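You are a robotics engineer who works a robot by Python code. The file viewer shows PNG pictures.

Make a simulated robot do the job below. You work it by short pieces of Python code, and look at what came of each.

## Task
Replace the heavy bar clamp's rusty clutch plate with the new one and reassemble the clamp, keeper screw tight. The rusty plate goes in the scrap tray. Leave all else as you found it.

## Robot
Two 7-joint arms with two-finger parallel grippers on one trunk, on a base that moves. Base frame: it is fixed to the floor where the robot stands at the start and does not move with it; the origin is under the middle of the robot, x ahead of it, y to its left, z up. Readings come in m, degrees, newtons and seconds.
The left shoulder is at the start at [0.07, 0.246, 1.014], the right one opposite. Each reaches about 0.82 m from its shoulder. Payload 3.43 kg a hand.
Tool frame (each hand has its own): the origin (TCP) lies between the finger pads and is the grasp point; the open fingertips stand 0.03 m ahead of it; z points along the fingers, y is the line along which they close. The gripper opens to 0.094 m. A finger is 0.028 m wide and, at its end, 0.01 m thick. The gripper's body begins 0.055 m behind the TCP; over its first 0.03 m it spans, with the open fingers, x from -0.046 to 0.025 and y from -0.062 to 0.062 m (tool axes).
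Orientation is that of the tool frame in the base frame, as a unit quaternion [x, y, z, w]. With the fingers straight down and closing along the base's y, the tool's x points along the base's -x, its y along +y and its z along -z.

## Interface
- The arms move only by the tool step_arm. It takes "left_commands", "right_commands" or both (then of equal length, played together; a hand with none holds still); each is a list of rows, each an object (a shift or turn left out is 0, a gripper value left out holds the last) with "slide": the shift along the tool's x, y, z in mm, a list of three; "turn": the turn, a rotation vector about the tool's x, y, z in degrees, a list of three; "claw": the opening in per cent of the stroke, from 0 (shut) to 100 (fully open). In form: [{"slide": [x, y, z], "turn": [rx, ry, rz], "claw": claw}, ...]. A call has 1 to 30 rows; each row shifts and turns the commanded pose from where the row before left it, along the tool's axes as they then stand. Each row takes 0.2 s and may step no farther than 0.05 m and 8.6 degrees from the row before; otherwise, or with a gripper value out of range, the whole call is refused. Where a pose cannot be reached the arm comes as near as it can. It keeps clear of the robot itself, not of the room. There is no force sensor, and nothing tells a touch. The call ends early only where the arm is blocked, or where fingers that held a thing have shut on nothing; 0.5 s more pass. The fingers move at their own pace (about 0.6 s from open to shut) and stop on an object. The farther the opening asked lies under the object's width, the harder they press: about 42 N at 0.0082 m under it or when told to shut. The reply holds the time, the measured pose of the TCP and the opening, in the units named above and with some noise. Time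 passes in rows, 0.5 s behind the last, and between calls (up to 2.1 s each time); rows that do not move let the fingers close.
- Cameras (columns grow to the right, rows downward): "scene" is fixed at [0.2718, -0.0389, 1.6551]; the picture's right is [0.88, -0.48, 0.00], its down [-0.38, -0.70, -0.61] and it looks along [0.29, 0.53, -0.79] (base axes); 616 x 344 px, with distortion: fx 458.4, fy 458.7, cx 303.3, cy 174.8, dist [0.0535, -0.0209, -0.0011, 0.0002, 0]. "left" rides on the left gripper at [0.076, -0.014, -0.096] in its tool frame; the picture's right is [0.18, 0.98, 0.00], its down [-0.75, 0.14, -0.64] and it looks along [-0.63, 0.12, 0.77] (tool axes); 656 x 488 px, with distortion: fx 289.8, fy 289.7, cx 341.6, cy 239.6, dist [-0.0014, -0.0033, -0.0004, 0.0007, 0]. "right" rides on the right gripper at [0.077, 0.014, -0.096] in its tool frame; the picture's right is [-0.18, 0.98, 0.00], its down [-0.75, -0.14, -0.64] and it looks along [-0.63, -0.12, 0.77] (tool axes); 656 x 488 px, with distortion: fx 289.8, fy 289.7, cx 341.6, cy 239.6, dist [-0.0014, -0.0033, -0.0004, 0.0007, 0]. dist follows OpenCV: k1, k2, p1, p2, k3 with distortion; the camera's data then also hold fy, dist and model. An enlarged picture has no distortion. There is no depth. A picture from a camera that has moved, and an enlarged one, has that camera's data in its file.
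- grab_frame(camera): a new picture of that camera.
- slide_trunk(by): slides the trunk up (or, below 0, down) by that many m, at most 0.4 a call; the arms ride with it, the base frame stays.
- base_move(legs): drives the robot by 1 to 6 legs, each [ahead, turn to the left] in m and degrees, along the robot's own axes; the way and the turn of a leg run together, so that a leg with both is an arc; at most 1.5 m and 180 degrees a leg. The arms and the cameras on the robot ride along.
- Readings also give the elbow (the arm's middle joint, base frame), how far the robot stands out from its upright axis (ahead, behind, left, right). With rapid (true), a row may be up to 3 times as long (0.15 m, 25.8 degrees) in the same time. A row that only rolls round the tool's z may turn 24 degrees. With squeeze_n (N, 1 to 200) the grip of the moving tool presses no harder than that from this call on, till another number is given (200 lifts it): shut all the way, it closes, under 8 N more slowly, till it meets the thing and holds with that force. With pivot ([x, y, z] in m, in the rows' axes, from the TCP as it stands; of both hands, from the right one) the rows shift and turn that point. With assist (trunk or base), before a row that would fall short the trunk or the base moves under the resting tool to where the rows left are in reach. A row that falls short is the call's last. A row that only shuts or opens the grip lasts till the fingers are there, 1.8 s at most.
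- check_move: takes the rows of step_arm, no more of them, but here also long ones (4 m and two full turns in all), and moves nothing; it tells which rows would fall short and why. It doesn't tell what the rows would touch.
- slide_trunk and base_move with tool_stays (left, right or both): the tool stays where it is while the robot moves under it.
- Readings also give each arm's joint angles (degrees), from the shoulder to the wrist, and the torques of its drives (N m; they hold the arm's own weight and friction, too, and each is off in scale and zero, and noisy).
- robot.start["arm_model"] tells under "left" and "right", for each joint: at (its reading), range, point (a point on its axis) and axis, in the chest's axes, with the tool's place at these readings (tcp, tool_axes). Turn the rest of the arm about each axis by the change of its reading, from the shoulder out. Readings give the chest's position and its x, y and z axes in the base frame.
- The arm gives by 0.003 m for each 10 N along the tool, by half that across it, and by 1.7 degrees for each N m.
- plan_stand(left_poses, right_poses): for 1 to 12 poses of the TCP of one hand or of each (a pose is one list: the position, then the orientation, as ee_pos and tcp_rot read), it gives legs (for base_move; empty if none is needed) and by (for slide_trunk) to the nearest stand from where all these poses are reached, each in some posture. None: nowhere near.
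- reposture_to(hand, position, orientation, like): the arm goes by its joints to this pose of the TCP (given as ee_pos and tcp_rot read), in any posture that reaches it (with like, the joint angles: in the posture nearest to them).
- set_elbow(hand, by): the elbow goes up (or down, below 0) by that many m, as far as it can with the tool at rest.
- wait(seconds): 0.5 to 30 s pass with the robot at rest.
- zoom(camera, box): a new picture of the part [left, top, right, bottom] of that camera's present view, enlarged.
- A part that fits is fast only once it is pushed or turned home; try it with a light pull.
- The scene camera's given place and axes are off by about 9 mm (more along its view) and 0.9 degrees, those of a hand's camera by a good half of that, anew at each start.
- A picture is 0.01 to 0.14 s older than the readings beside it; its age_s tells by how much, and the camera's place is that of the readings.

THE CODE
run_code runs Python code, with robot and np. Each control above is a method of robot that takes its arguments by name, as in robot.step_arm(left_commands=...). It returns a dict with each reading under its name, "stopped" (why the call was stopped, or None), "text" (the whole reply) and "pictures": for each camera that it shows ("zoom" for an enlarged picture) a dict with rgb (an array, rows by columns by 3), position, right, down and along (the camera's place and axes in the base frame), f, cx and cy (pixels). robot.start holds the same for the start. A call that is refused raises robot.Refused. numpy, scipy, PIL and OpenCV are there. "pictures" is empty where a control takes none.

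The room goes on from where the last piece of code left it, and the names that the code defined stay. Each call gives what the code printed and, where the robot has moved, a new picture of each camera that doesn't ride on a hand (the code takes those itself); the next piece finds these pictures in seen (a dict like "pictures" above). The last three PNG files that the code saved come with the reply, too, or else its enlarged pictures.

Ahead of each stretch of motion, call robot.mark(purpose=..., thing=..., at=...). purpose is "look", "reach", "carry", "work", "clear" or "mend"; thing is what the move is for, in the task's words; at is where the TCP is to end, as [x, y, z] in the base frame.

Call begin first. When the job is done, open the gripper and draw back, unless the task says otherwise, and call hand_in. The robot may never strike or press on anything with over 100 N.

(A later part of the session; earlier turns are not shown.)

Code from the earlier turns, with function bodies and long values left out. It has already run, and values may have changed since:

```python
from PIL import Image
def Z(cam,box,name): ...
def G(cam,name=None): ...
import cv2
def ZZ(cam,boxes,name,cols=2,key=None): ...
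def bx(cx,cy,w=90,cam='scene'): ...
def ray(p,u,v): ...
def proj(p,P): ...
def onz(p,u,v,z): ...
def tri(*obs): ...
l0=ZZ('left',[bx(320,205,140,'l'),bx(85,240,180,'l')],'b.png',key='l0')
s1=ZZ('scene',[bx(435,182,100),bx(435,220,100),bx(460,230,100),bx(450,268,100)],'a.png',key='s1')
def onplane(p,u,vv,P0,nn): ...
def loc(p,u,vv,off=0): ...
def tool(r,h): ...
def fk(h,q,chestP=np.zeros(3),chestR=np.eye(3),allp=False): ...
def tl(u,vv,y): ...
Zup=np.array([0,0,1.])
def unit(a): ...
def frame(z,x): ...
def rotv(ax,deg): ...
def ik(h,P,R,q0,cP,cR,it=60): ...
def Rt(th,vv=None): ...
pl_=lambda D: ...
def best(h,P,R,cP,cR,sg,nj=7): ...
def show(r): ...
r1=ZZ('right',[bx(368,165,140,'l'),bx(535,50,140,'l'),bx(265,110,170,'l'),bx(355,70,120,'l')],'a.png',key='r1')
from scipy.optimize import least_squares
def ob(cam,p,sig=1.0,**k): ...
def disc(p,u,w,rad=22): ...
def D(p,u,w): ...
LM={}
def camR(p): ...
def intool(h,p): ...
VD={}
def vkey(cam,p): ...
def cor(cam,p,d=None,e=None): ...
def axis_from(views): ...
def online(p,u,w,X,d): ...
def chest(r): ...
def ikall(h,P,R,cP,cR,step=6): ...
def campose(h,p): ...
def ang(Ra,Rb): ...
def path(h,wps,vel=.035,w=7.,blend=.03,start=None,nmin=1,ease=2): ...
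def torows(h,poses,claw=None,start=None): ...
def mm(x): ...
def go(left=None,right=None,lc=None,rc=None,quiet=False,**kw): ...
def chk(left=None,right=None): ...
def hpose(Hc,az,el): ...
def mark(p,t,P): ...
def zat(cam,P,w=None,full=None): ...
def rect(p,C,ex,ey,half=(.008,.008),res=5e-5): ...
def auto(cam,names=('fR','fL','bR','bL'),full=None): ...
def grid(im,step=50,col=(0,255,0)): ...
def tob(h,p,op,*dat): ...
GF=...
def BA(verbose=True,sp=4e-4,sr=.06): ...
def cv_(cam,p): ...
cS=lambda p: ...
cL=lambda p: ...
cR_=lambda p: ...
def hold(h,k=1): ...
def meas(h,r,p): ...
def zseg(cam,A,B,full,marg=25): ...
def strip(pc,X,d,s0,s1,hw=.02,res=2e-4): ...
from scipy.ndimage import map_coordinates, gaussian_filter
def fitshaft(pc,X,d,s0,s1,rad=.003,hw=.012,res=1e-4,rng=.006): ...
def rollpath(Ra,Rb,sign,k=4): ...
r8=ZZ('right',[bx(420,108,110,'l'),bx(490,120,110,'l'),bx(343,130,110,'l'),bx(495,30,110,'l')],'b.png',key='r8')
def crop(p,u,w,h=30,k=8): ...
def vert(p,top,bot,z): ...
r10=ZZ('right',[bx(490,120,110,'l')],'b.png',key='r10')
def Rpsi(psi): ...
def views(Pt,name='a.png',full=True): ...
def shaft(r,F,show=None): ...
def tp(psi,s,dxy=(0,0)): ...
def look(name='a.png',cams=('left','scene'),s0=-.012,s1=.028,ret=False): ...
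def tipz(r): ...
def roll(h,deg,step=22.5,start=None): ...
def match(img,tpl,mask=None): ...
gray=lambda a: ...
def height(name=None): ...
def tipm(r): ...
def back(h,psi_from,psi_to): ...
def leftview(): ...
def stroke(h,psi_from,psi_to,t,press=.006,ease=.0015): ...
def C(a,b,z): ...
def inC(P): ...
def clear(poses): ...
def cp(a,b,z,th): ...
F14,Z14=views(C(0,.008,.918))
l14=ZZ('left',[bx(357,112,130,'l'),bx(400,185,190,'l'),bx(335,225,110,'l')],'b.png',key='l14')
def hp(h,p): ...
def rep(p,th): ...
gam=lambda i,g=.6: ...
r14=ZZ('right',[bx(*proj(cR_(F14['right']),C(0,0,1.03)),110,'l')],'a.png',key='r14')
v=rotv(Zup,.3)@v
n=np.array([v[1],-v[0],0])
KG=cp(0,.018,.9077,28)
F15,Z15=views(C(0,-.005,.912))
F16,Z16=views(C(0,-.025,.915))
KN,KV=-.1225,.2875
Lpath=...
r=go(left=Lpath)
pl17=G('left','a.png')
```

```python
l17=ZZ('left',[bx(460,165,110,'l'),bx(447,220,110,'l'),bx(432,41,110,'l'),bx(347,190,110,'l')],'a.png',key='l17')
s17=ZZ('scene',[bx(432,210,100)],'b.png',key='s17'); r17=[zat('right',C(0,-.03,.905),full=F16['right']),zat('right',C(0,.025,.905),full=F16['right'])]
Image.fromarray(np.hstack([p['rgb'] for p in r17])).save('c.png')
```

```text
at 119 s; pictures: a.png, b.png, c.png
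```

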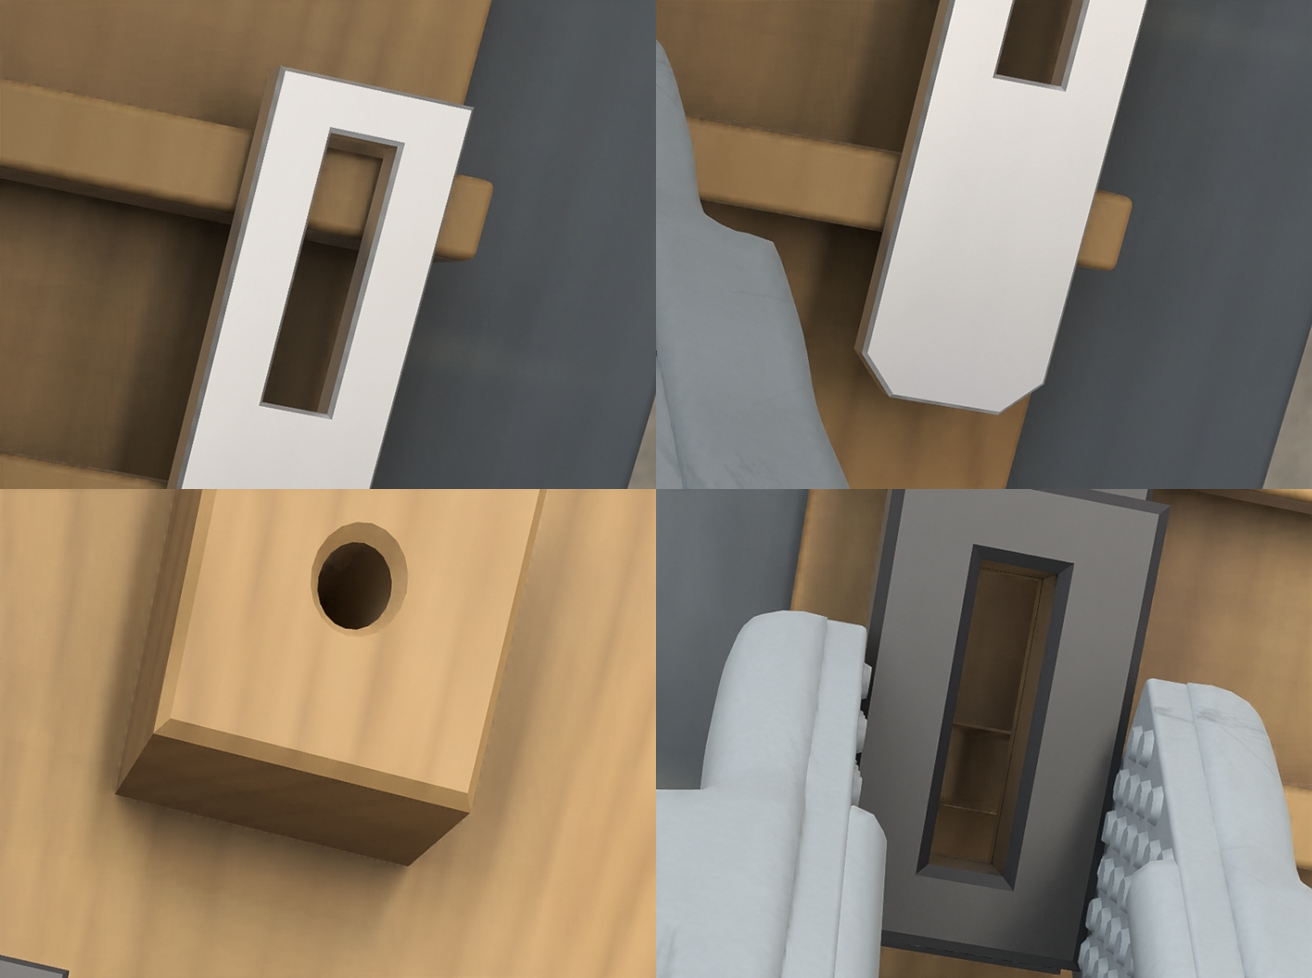

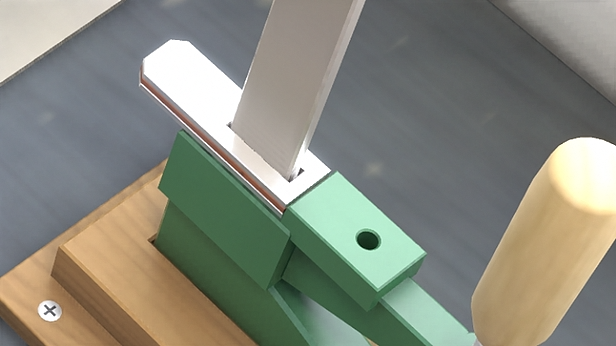

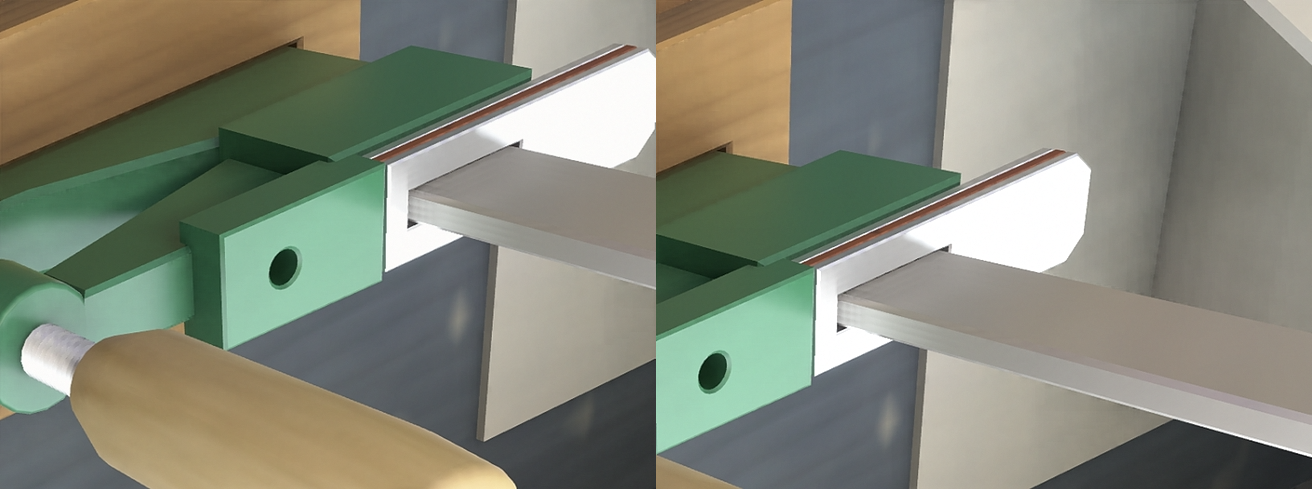

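```python
ob('left',l17[0],1.2,pFR=(284,71),pNR=(470,110)); ob('left',l17[2],1.2,hole=(359.5,90)); ob('left',l17[1],1.2,pT1=(211,348),pT2=(238,394),pT3=(342,410),pT4=(387,381))
ob('left',l0[0],1.5,pT4=(537,156),pT3=(548,169),pT2=(545,203),pT1=(531,214)); ob('right',r1[1],1.5,pT4=(591,56),pT3=(597,70),pT2=(581,119),pT1=(564,133))
BA(['pFR','pNR','hole','pT1','pT4'],5e-4,.06); rep(pl17,28); rep(F15['left'],28)
print({k:inC(LM[k]) for k in('hole','pNR','pFR','pT1','pT2','pT3','pT4','kNR')})
zp=np.mean([LM[k][2] for k in('pNR','pFR','pT1','pT2','pT3','pT4')])
for q in[(329,127),(405,143),(333,419),(260,406),(331,134),(398,148),(328,413),(264,402)]: print('slot',inC(onz(cL(l17[0]),*q,zp)))
print('plate side',vert(cL(l17[1]),(206,348),(199,348),zp-.0005))
```

```text
scene [-6.15 -5.19  4.94] [-0.52 -0.29  0.11] sd [2.05 1.83 1.05]
left [-2.15 -0.33 -5.24] [-0.15  0.11 -0.59] sd [0.11 0.31 0.52]
right [0.59 0.14 4.03] [-0.02 -0.18  0.38] sd [0.1  0.3  0.52]
finger [0.0136 0.0481 0.0296] [0.0138 0.0619 0.0003]
hole [0.5263 0.4366 0.8193] [0.3 0.3 0.6]
pFR [0.4939 0.4884 0.8183] [0.3 0.3 0.6]
pNR [0.4746 0.4853 0.818 ] [0.3 0.3 0.6]
pT1 [0.485  0.5479 0.8186] [0.3 0.3 0.8]
pT4 [0.4654 0.5453 0.8179] [0.4 0.3 0.7]
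cost 206.9 rms 0.59 [('right', 'pT1', array([-3.5, -0.2]))]
low corner [-122.01  288.47  828.57] cmd [-122.5  287.5  829. ] rot err(n,v,z) [ 0.11 -0.22  0.06]
low corner [  0.15  18.34 908.02] cmd [-122.5  287.5  829. ] rot err(n,v,z) [ 0.02 -0.26  0.18]
{'hole': array([-154.12,  175.2 ,  819.33]), 'pNR': array([-197.54,  231.33,  817.96]), 'pFR': array([-178.02,  231.36,  818.26]), 'pT1': array([-177.51,  291.62,  818.65]), 'pT2': array([-181.42,  295.84,  818.8 ]), 'pT3': array([-193.31,  295.89,  817.91]), 'pT4': array([-197.28,  292.1 ,  817.92]), 'kNR': array([-11.22, -56.21, 908.62])}
slot [-183.85  235.58  818.25]
slot [-191.78  235.63  818.25]
slot [-191.69  262.62  818.25]
slot [-183.88  262.66  818.25]
slot [-184.22  236.17  818.25]
slot [-191.21  236.21  818.25]
slot [-191.02  262.13  818.25]
slot [-184.19  262.21  818.25]
plate side (array([0.4851, 0.5481, 0.8177]), (np.float64(-0.0014612110716511572), np.float64(0.00035680592599391015)))
at 119 s; pictures: none, as the robot has not moved
```

```python
KD=cp(KN,KV,.8177,28)
r=go(left=[cp(KN,KV,z,28) for z in(.824,.8205,.8185,.8177,.8177)]+[KD]*2,lc={5:mm(31)})
pl18=G('left','a.png'); k18=ZZ('left',[bx(357,112,130,'l'),bx(347,190,110,'l')],'b.png',key='k18'); rk18=r
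```

```text
t 120.4 stopped None chest [0.2473, 0.04, 1.1782]
left [0.539, 0.5546, 0.8512] [0.739, -0.63, 0.183, 0.157] open 0.0312 
   q [115.8, 72.2, 31.5, 91.2, -29.7, -69.7, 94.7] tau [12.15, -5.76, 7.87, -0.48, 0.34, 0.06, 0.07] elb [0.2528, 0.5849, 1.2014]
right [0.6834, 0.0398, 1.0893] [-0.047, 0.975, 0.215, 0.009] open 0.0282 
   q [130.4, 61.8, 62.8, 127.4, 95.0, 73.3, -128.7] tau [11.94, -5.12, 8.45, -2.77, -0.06, -0.7, 0.11] elb [0.5884, -0.3588, 1.2696]
EXTRA ["left joints allow a turn about the tool's z of: [270.0, -130.0]"]
  err left [-0.7  0.4  0.4] [0.1  0.1  0.07] open 0.0312
at 120 s; pictures: scene, a.png, b.png
```

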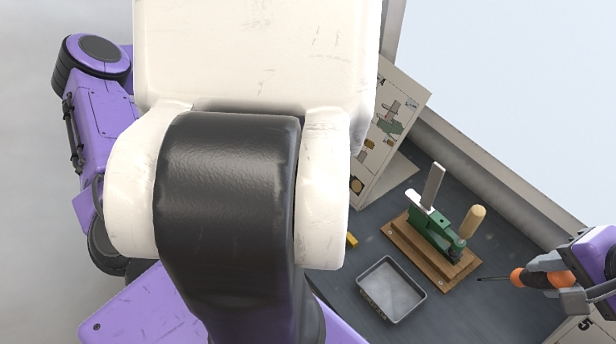

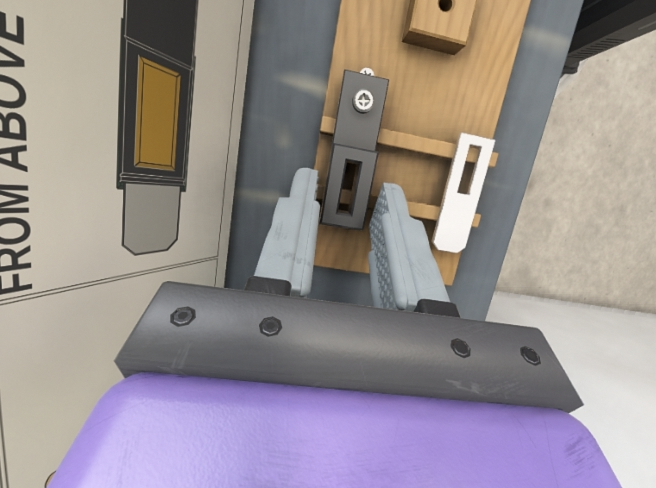

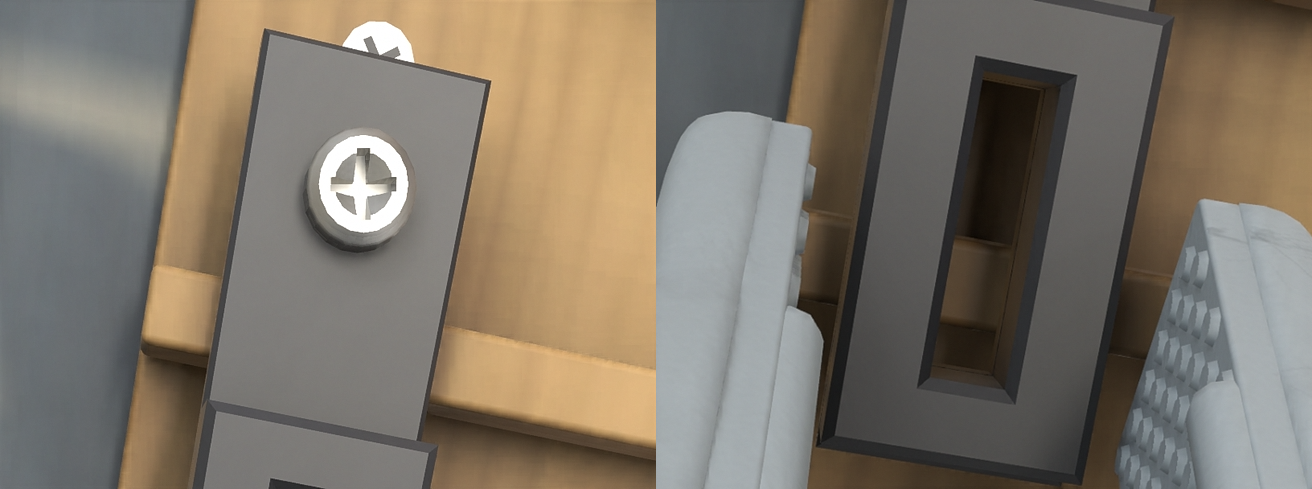

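```python
TH=15; PV=.0415
Lpath=path('left',[cp(KN,KV,.875,28),cp(-.085,.10,.95,18),cp(0,.052,.945,TH),cp(0,PV,.925,TH),cp(0,PV,.908,TH)],vel=.035,blend=[.025,.06,.02,.008]); print(clear(Lpath)); chk(Lpath)
mark('reach','top clutch plate',cp(0,PV,.903,TH)[0])
r=go(left=Lpath,lc={5:mm(28)})
F19,Z19=views(C(0,.032,.905))
```

```text
{'bar': (0.0089, 'fing-', 12), 'handle': (0.056, 'cam', 13), 'board': (0.0138, 'block', 13)}
14 rows: every row is in reach
t 123.7 stopped None chest [0.2474, 0.04, 1.1785]
left [0.7005, 0.3255, 0.9418] [0.753, -0.645, 0.1, 0.084] open 0.0281 
   q [117.4, 31.4, 45.1, 95.0, -35.2, -60.9, 136.9] tau [16.86, -0.41, 7.55, -2.3, 0.1, 0.28, 0.02] elb [0.422, 0.4939, 1.2762]
right [0.6835, 0.0399, 1.0893] [-0.047, 0.975, 0.215, 0.009] open 0.0282 
   q [130.4, 61.8, 62.8, 127.4, 94.9, 73.3, -128.7] tau [11.64, -4.83, 8.46, -2.83, -0.05, -0.71, 0.1] elb [0.5884, -0.3588, 1.2696]
EXTRA ["left joints allow a turn about the tool's z of: [340.0, -90.0]"]
  err left [0.1 2.5 1.2] [ 0.02 -0.14 -0.16] open 0.0281
at 124 s; pictures: scene, a.png
```

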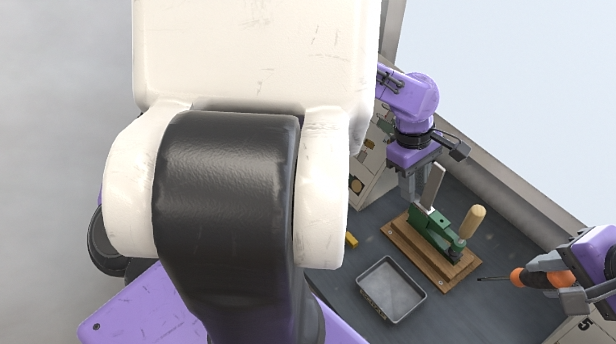

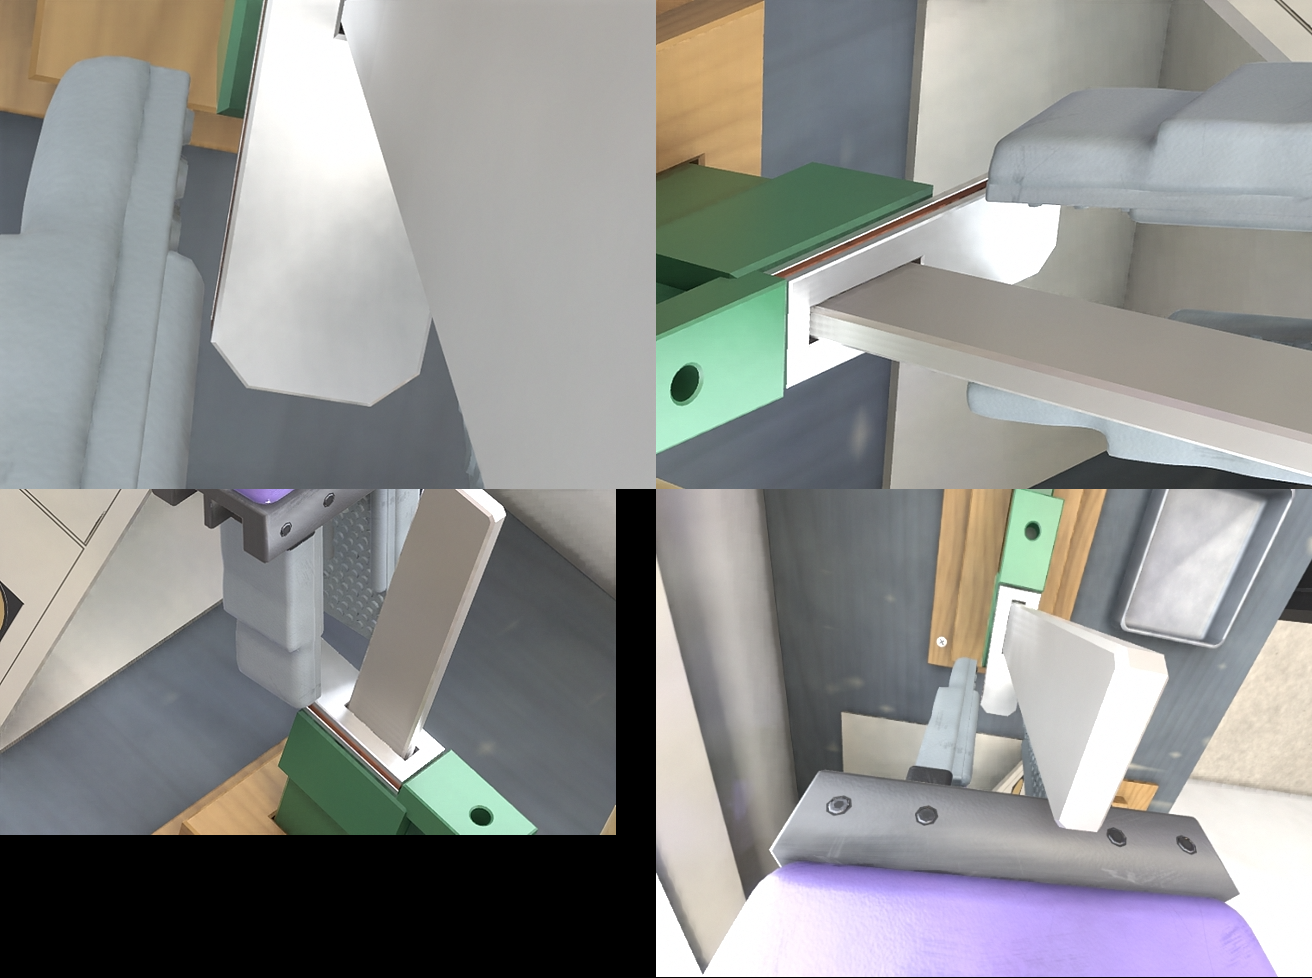

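```python
l19=ZZ('left',[bx(455,250,300,'l'),bx(372,60,130,'l')],'a.png',key='l19')
b15=F15['left']; auto('left',('fL2',),F19['left'])
```

```text
auto left [('fL2', [-0.57, 0.27])]
at 124 s; pictures: a.png
```

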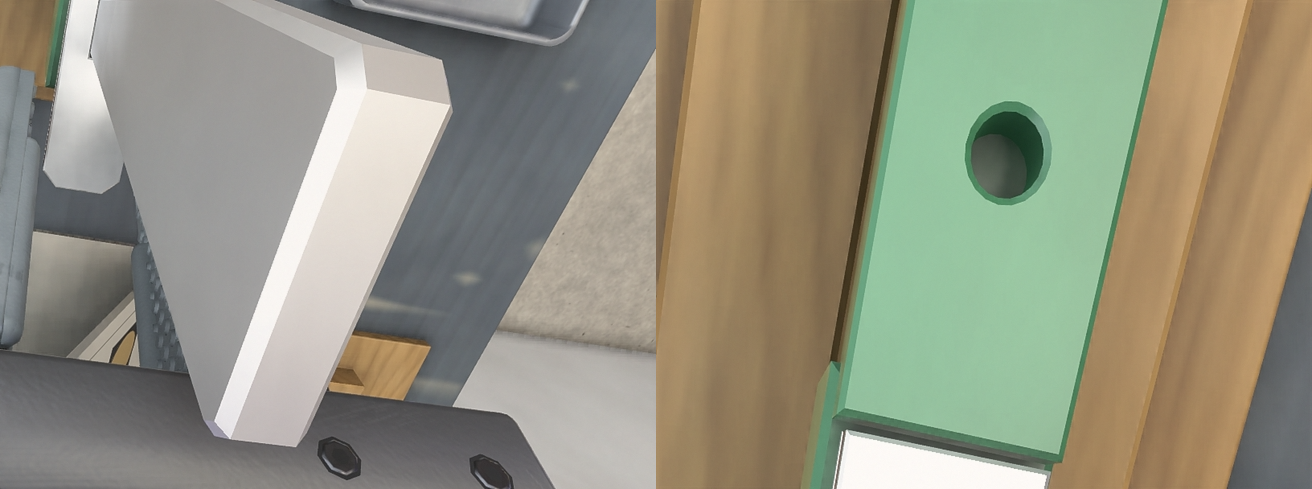

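```python
ob('left',l14[1],1.2,tFR=(345,55),tNR=(425,69),tNL=(341,458),tFL=(267,448)); ob('left',l19[0],1.2,tFR=(367,89),tNR=(450,105),tNL=(297,446),tFL=(231,438),barF=(363,44),barN=(441,59))
ob('right',r10[0],1.5,tNL=(437,250),tNR=(327,307)); ob('right',r14[0],1.2,tNR=(281,260),tNL=(392,202),barN=(254,260),barF=(250,287))
ob('left',l19[1],1.2,thr=(352.5,153.5)); ob('right',r17[0],1,thr=(285,267)); ob('scene',s17[0],1,thr=(368.5,239)); ob('scene',s17[0],.6,fL=disc(s17[0],49,310))
ob('left',l14[2],1.2,aF=(231,361),aF2=(262,401),aN2=(372,416),aN=(412,386)); ob('left',Z19['left'],1.2,aF=(214,342),aF2=(248,385),aN2=(371,403),aN=(417,373))
ob('right',r17[1],1.2,aN=(419,155),aN2=(434,171),aF2=(427,232),aF=(412,258))
auto('right',('fR','fL'),F19['right']); ob('right',Z19['right'],1,thr=(30,383))
BA(False,5e-4,.06); rep(F19['left'],TH)
print({k:inC(LM[k]) for k in('thr','aF','aF2','aN2','aN','tFR','tNR','tNL','tFL','screw')})
P,R=hp('left',F19['left']); yy=GF['f'][1]-(.0943-.0281)/2
for c in('right','scene'):
    im=cv2.resize(Z19[c]['rgb'],None,fx=2,fy=2,interpolation=cv2.INTER_CUBIC)
    for q in([.0136,yy,.0296],[-.0136,yy,.0296],[.0138,yy+.0138,.0003],[-.0138,yy+.0138,.0003],[GF['n'][0],GF['n'][1]-(.0943-.0281)/2,GF['n'][2]]):
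        u=proj(cv_(c,Z19[c]),P+R@q); cv2.circle(im,(int(round(2*u[0]+.5)),int(round(2*u[1]+.5))),2,(255,0,0),-1)
    Image.fromarray(im).save(c+'.png')
```

```text
auto right [('fR', [-0.58, 2.08]), ('fL', [-0.71, 2.8])]
scene [-6.34 -5.5   4.67] [-0.52 -0.29  0.11] sd [2.01 1.77 1.04]
left [-2.17 -0.15 -5.62] [-0.15  0.12 -0.59] sd [0.11 0.3  0.51]
right [0.61 0.3  3.66] [-0.04 -0.2   0.37] sd [0.1  0.3  0.51]
finger [0.0136 0.0482 0.0293] [ 0.0139  0.0619 -0.0001]
cost 254.1 rms 0.6 [('right', 'pT1', array([-3.4, -0.2]))]
low corner [  0.58  42.55 909.02] cmd [  0.   41.5 908. ] rot err(n,v,z) [ 0.11 -0.04 -0.06]
{'thr': array([  0.09, -42.55, 905.74]), 'aF': array([  9.25,  42.  , 908.26]), 'aF2': array([  5.37,  45.92, 907.71]), 'aN2': array([ -6.37,  45.65, 908.01]), 'aN': array([-10.18,  42.08, 907.25]), 'tFR': array([   2.15,  -10.45, 1030.82]), 'tNR': array([  -2.12,  -10.48, 1030.81]), 'tNL': array([  -2.13,   10.97, 1030.8 ]), 'tFL': array([   2.11,   11.05, 1030.65]), 'screw': array([ -0.35, -42.76, 913.14])}
at 124 s; pictures: right.png, scene.png
```

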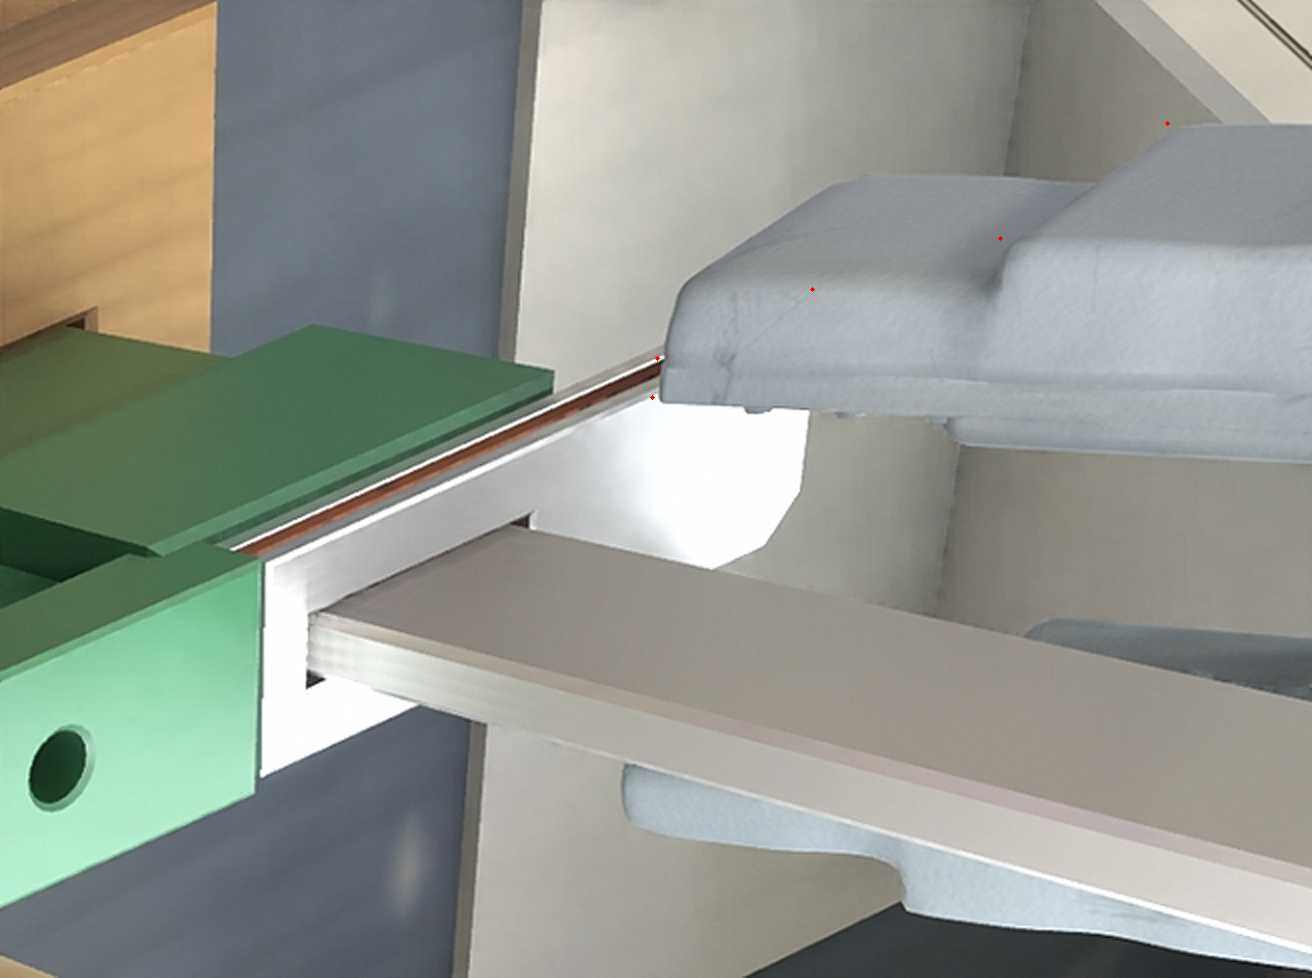

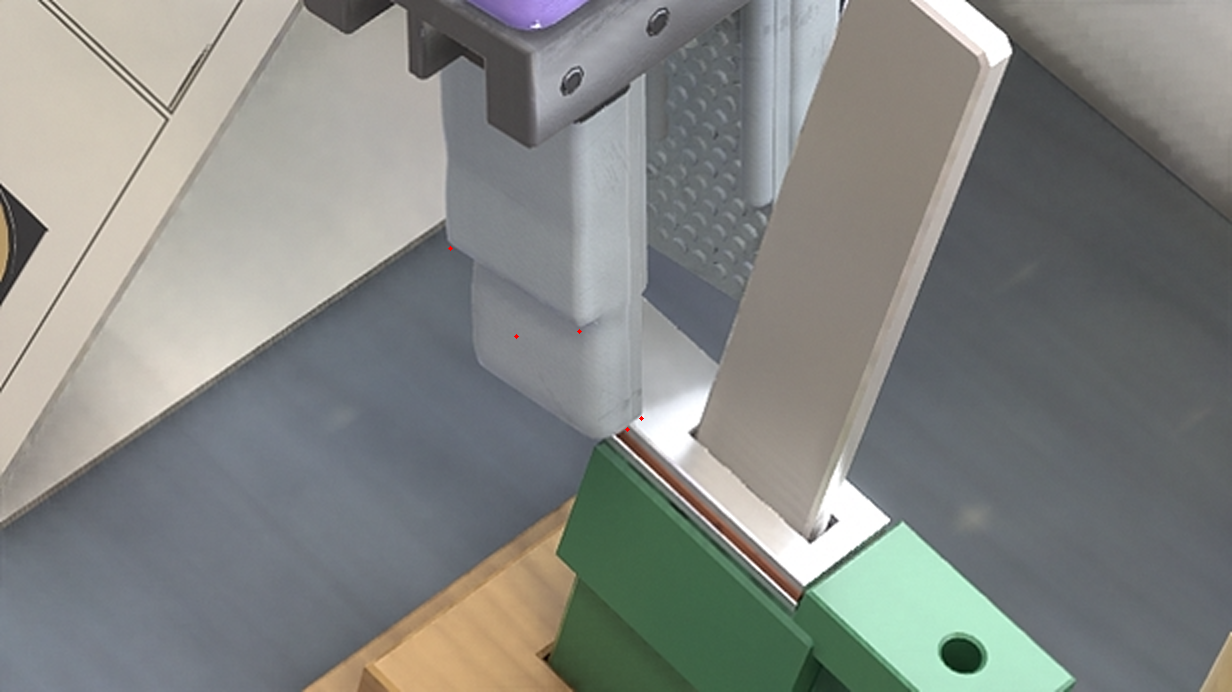

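```python
def cropg(p,u,w,h=16,k=12):
    u,w=int(round(u)),int(round(w)); im=crop(p,u,w,h,k).copy()
    for i in range(-15,16,5):
        for j in range(-15,16,5): cv2.circle(im,(int((h+i+.5)*k),int((h+j+.5)*k)),2,(255,0,0) if i==0 and j==0 else (0,255,0),-1)
    cv2.putText(im,f'{u},{w}',(5,18),0,.6,(255,255,0),2); return im
fw=P+R@[.0136,yy,.0296]; cw=P+R@[.0138,yy+.0138,.0003]; tabs=[C(-.0102,.042,.9056),C(-.006,.046,.9056),C(.0055,.046,.9056),C(.0095,.042,.9056)]
row1=[cropg(Z19['right'],*proj(cR_(Z19['right']),q)) for q in(fw,tabs[2],tabs[3])]
row2=[cropg(Z19['scene'],*proj(cS(Z19['scene']),q)) for q in(fw,cw)]+[cropg(Z19['right'],*proj(cR_(Z19['right']),C(-.0102,-.0185,.9056)))]
row3=[cropg(p,*proj(cS(p),tabs[1])) for p in(s17[0],s1[0])]+[cropg(r17[1],*proj(cR_(r17[1]),tabs[0]))]
Image.fromarray(np.vstack([np.hstack(x) for x in(row1,row2,row3)])).save('a.png')
```

```text
at 124 s; pictures: a.png
```

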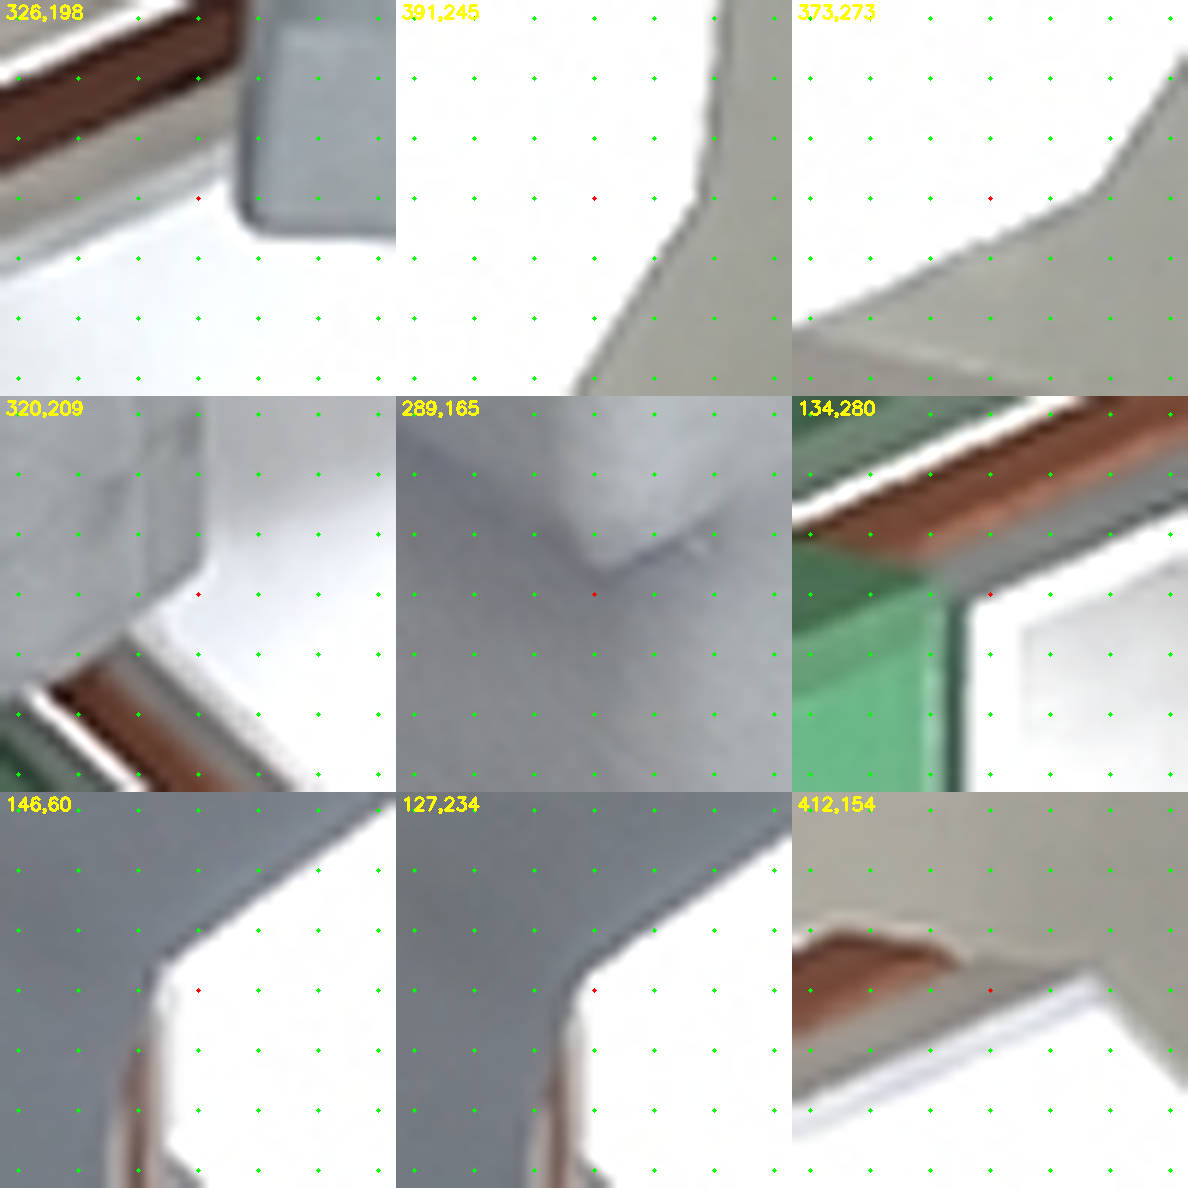

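```python
ims=[rect(pc,C(-.0105,.012,.900),v,-Zup,(.04,.009),6.667e-5) for pc in(cR_(r17[1]),cR_(r8[0]),cS(s17[0]))]
Image.fromarray(np.vstack([grid(i,15) for i in ims])).save('a.png')
for p in(r17[1],Z19['right'],F14['right'],r8[0]): e=VD[vkey('right',p)]; print(np.round(e[:3]*1e3,2),np.round(np.degrees(e[3:]),2),p['f'],p['cx'],p['cy'])
Image.fromarray(np.vstack([grid(rect(cL(p),C(0,.015,.9056),v,n,(.04,.014),6.667e-5),15) for p in(Z19['left'],robot.zoom(camera='left',box=bx(355,160,200,'l'))['pictures']['zoom'])])).save('b.png')
```

```text
[-0.82  0.26  0.41] [-0.05 -0.11  0.01] 1720.0 -515.7 1159.9
[-0.72  0.2   0.38] [-0.05 -0.1  -0.05] 1720.0 -543.6 1172.7
[-0.9   0.07  0.58] [-0.06 -0.08 -0.05] 289.8 341.6 239.6
[-0.02 -0.35  0.56] [0.06 0.04 0.04] 1727.2 -139.0 1028.9
at 124 s; pictures: a.png, b.png
```

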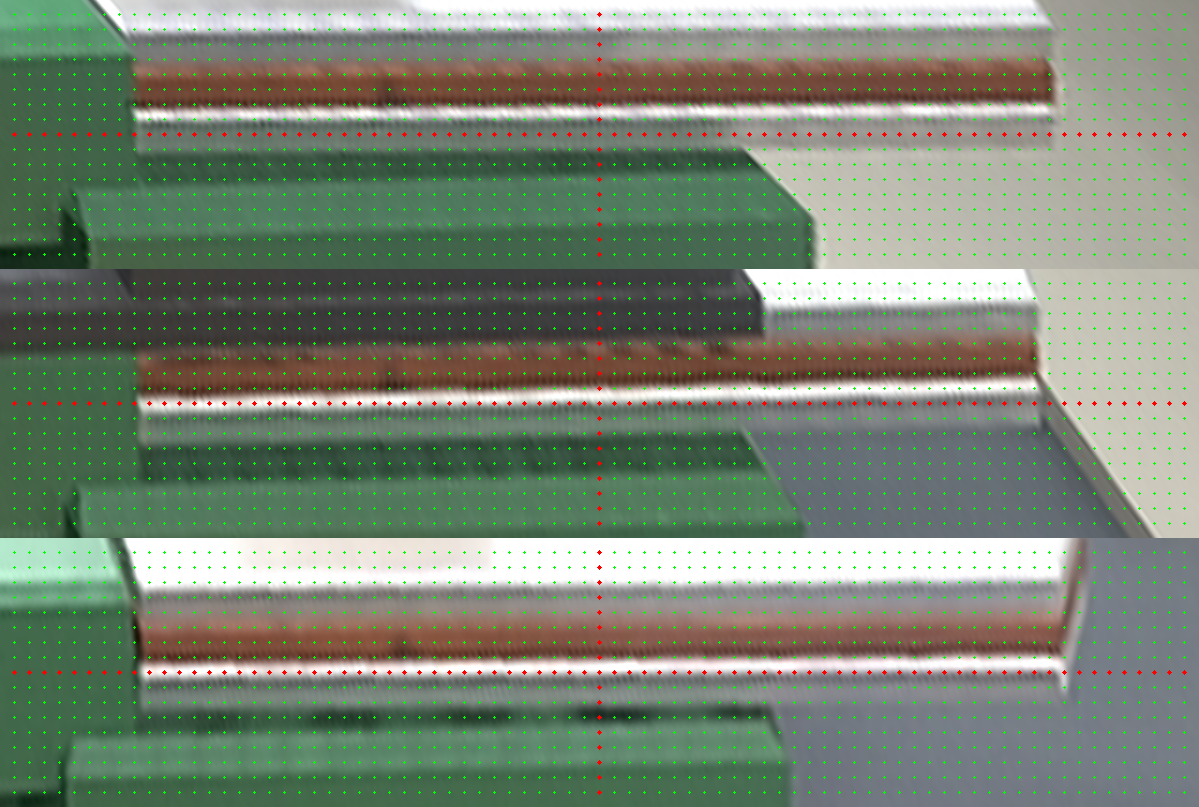

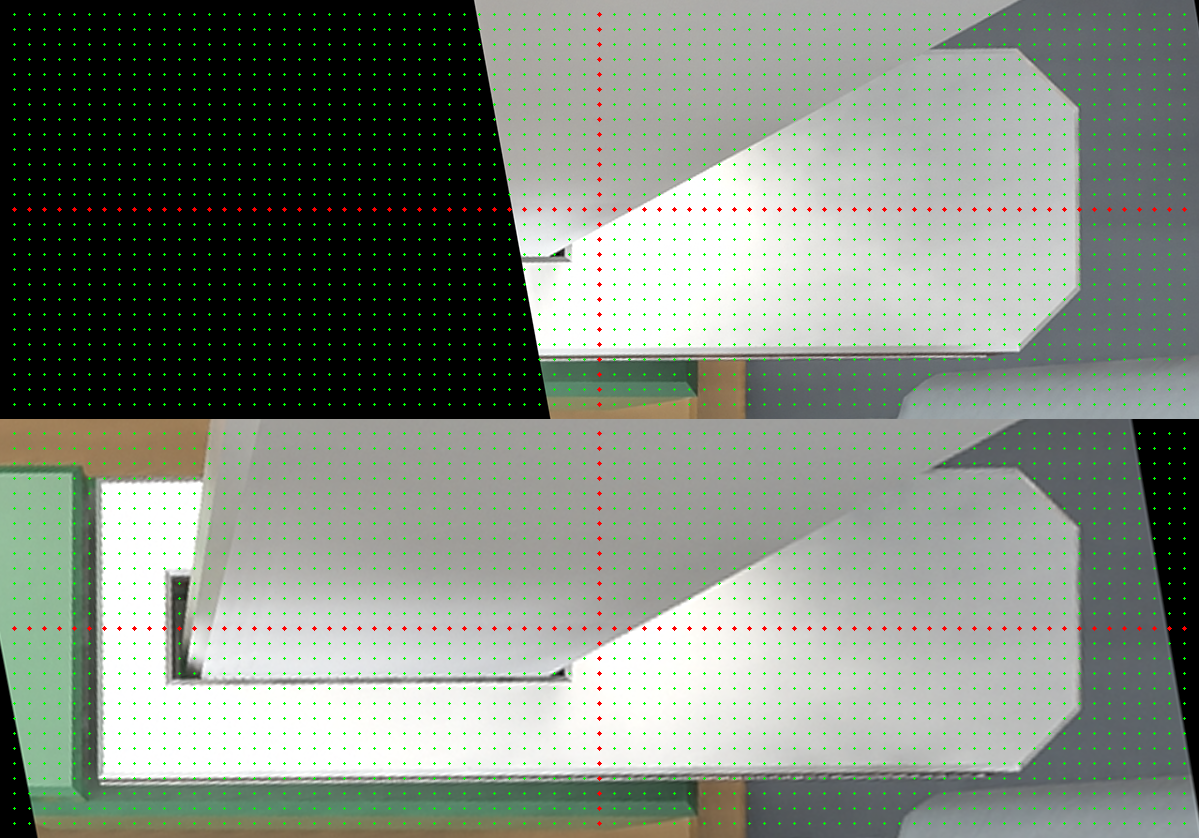

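```python
TPL={}
def mktpl(k,pc,half,res): TPL[k]=(rect(pc,LM[k],v,n,(half,half),res),half,res,LM[k].copy())
for k in('tFR','tNR','tNL','tFL'): mktpl(k,cL(l19[0]),.0009,2e-5)
mktpl('thr',cL(l19[1]),.0048,5e-5)
def edge(im):
    g=gaussian_filter(im.astype('f'),(1.5,1.5,0)); return np.sqrt(np.sqrt((np.gradient(g,axis=0)**2+np.gradient(g,axis=1)**2).sum(2)))
def relpose(names=('tFR','tNR','tNL','tFL','thr'),full=None,srch=.0022):
    full=full or G('left'); O=[]
    for k in names:
        t,half,res,X0=TPL[k]; dist=np.linalg.norm(X0-full['position']); z=zat('left',X0,w=max(110,min(250,5/dist)),full=full); pc=cor('left',z)
        im=rect(pc,X0,v,n,(half+srch,half+srch),res); x,y,s=match(edge(im),edge(t)); off=(np.array([x,y])-(im.shape[0]-t.shape[0])/2)*res
        if s>.5: O.append((z,X0,proj(pc,X0+v*off[0]+n*off[1])))
        print(' ',k,np.round(off*1e3,2),round(s,2),end='')
    f=lambda e:np.r_[np.concatenate([(proj(cor('left',z,e=e),X0)-u)/1.5 for z,X0,u in O]),e[:3]/1e-3,e[3:]/np.radians(.07)]
    e=least_squares(f,np.zeros(6),x_scale=1e-3).x; VD[vkey('left',full)]=e; print(); rep(full,TH); return full
_=relpose(full=F19['left'])
r=go(left=[cp(-.0004,.0407,.9045,TH),cp(-.0004,.0407,.9028,TH)])
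pl20=relpose(); F20,Z20=views(C(0,.032,.905))
```

```text
tFR [ 0.28 -0.11] 0.96  tNR [ 0.27 -0.04] 0.98  tNL [-0.07 -0.04] 0.92  tFL [-0.07 -0.1 ] 0.93  thr [ 0.46 -0.37] 0.98
low corner [  0.62  42.55 909.04] cmd [  0.   41.5 908. ] rot err(n,v,z) [ 0.12 -0.04 -0.08]
t 124.5 stopped None chest [0.2474, 0.04, 1.1785]
left [0.7006, 0.3219, 0.9367] [0.753, -0.645, 0.1, 0.083] open 0.0281 
   q [116.8, 31.0, 44.8, 95.0, -35.7, -60.0, 136.7] tau [16.61, -1.27, 7.53, -2.63, 0.12, 0.29, 0.03] elb [0.422, 0.4961, 1.2752]
right [0.6835, 0.0398, 1.0892] [-0.047, 0.975, 0.215, 0.009] open 0.0282 
   q [130.4, 61.8, 62.8, 127.4, 94.9, 73.3, -128.7] tau [11.96, -5.11, 8.45, -2.8, -0.05, -0.7, 0.11] elb [0.5884, -0.3588, 1.2696]
EXTRA ["left joints allow a turn about the tool's z of: [330.0, -90.0]"]
  err left [ 0.5 -0.3  1.3] [ 0.1  -0.22 -0.15] open 0.0281
  tFR [-1.48  1.09] 0.91  tNR [-1.5   1.26] 0.67  tNL [-1.83  1.12] 0.72  tFL [-1.79  0.99] 0.7  thr [-0.97  0.86] 0.98
low corner [  0.2   41.67 902.75] cmd [ -0.4  40.7 902.8] rot err(n,v,z) [ 0.16 -0.09 -0.1 ]
at 124 s; pictures: scene, a.png
```

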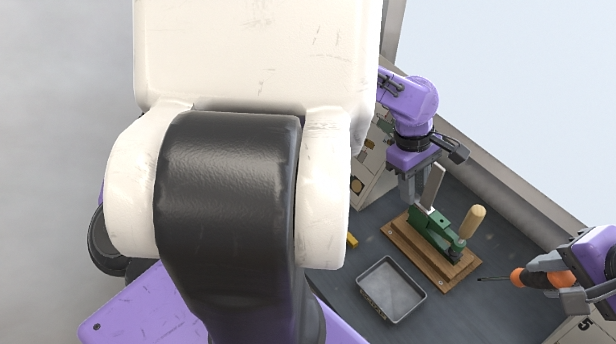

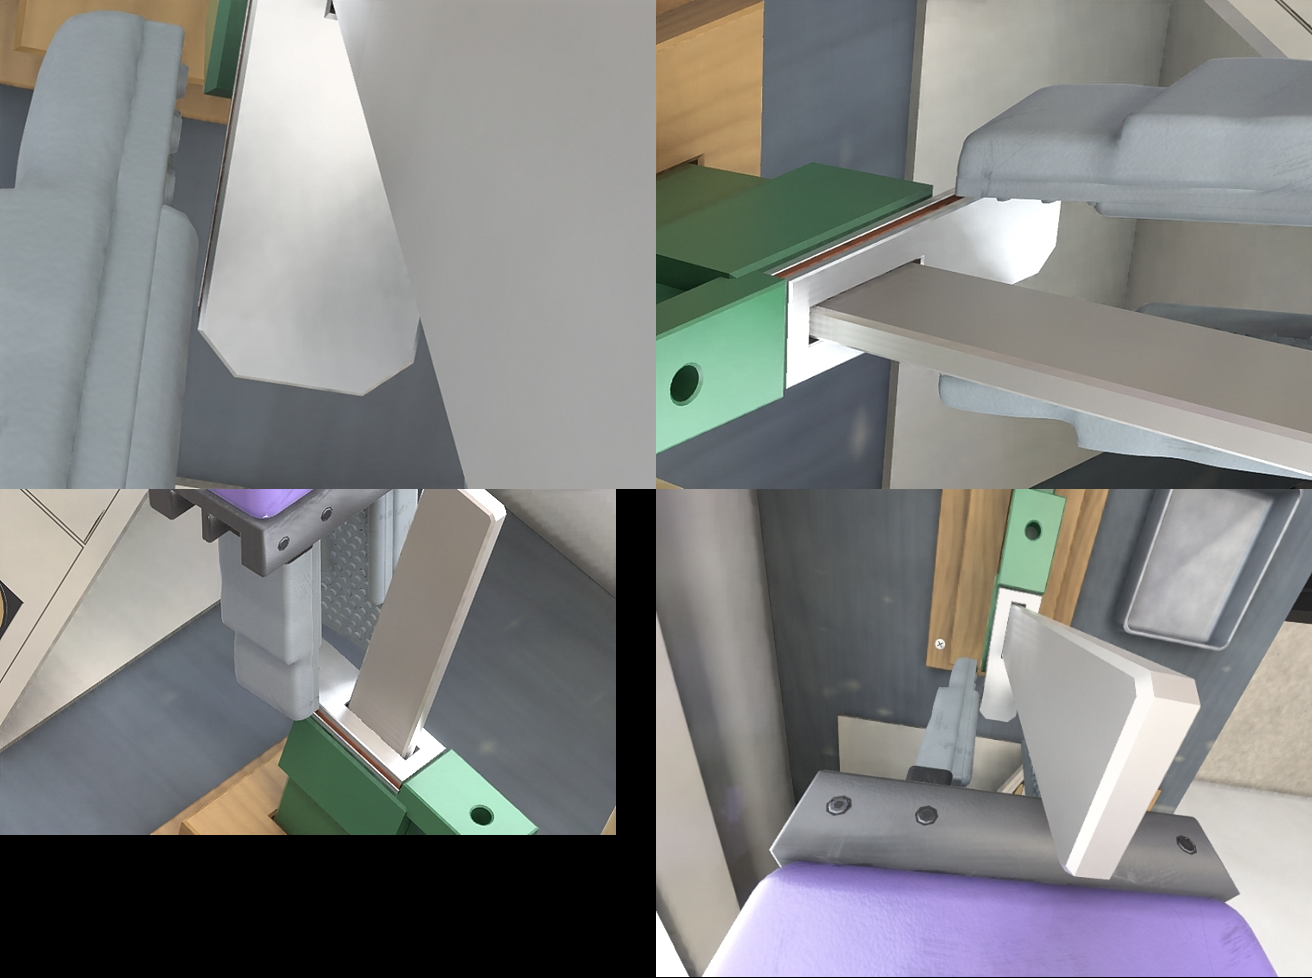

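```python
r=go(left=[cp(-.0005,.0407,.9041,TH)],quiet=True)
pl21=relpose(); Image.fromarray(pl21['rgb']).save('a.png')
```

```text
EXTRA ["left joints allow a turn about the tool's z of: [340.0, -90.0]"]
  err left [1.4 0.9 2. ] [ 0.1  -0.2   0.01] open 0.0281
  tFR [-0.18  0.16] 0.91  tNR [-0.15  0.25] 0.78  tNL [-0.48  0.21] 0.78  tFL [-0.46  0.09] 0.79  thr [ 0.07 -0.19] 0.98
low corner [  0.33  41.58 904.47] cmd [ -0.5  40.7 904.1] rot err(n,v,z) [ 0.13 -0.1  -0.02]
at 125 s; pictures: scene, a.png
```

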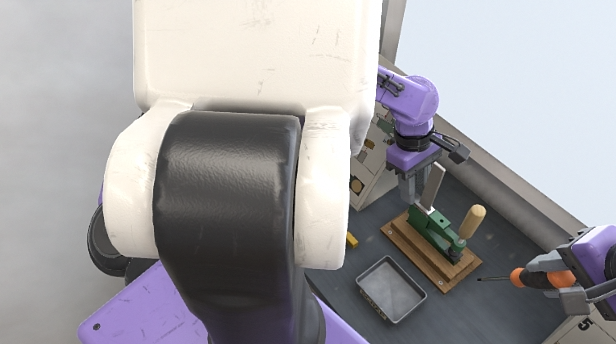

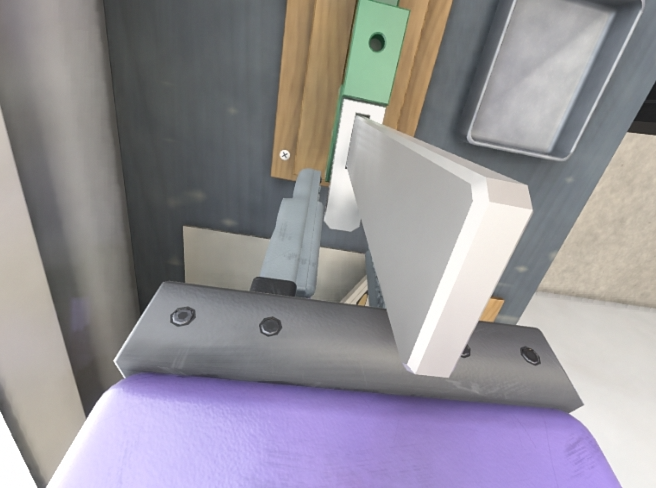

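```python
PG=cp(-.0007,.0407,.9037,TH)
r=go(left=[PG]*2,lc={1:0},squeeze_n=30)
pl22=relpose(); F22,Z22=views(C(0,.032,.905)); p22=ZZ('left',[bx(355,165,200,'l')],'b.png',key='p22')
```

```text
t 125.7 stopped None chest [0.2473, 0.04, 1.1785]
left [0.7004, 0.3236, 0.9361] [0.754, -0.644, 0.1, 0.083] open 0.0189 
   q [117.1, 31.1, 44.7, 95.2, -35.6, -60.0, 136.8] tau [16.68, -1.21, 8.03, -2.66, 0.28, 0.13, -0.01] elb [0.4259, 0.4974, 1.2788]
right [0.6834, 0.0398, 1.0893] [-0.047, 0.975, 0.215, 0.009] open 0.0282 
   q [130.4, 61.8, 62.8, 127.4, 94.9, 73.3, -128.7] tau [11.94, -5.05, 8.46, -2.83, -0.07, -0.69, 0.13] elb [0.5884, -0.3588, 1.2696]
EXTRA ["left joints allow a turn about the tool's z of: [340.0, -90.0]"]
  err left [ 0.6  1.5 -0.2] [ 0.1  -0.2   0.01] open 0.0189
  tFR [-0.43  0.28] 0.96  tNR [-0.42  0.28] 0.89  tNL [-0.34  0.26] 0.83  tFL [-0.31  0.23] 0.76  thr [-0.43  0.42] 0.97
low corner [ -0.61  41.54 904.37] cmd [ -0.7  40.7 903.7] rot err(n,v,z) [ 0.14 -0.13  0.  ]
at 126 s; pictures: scene, a.png, b.png
```

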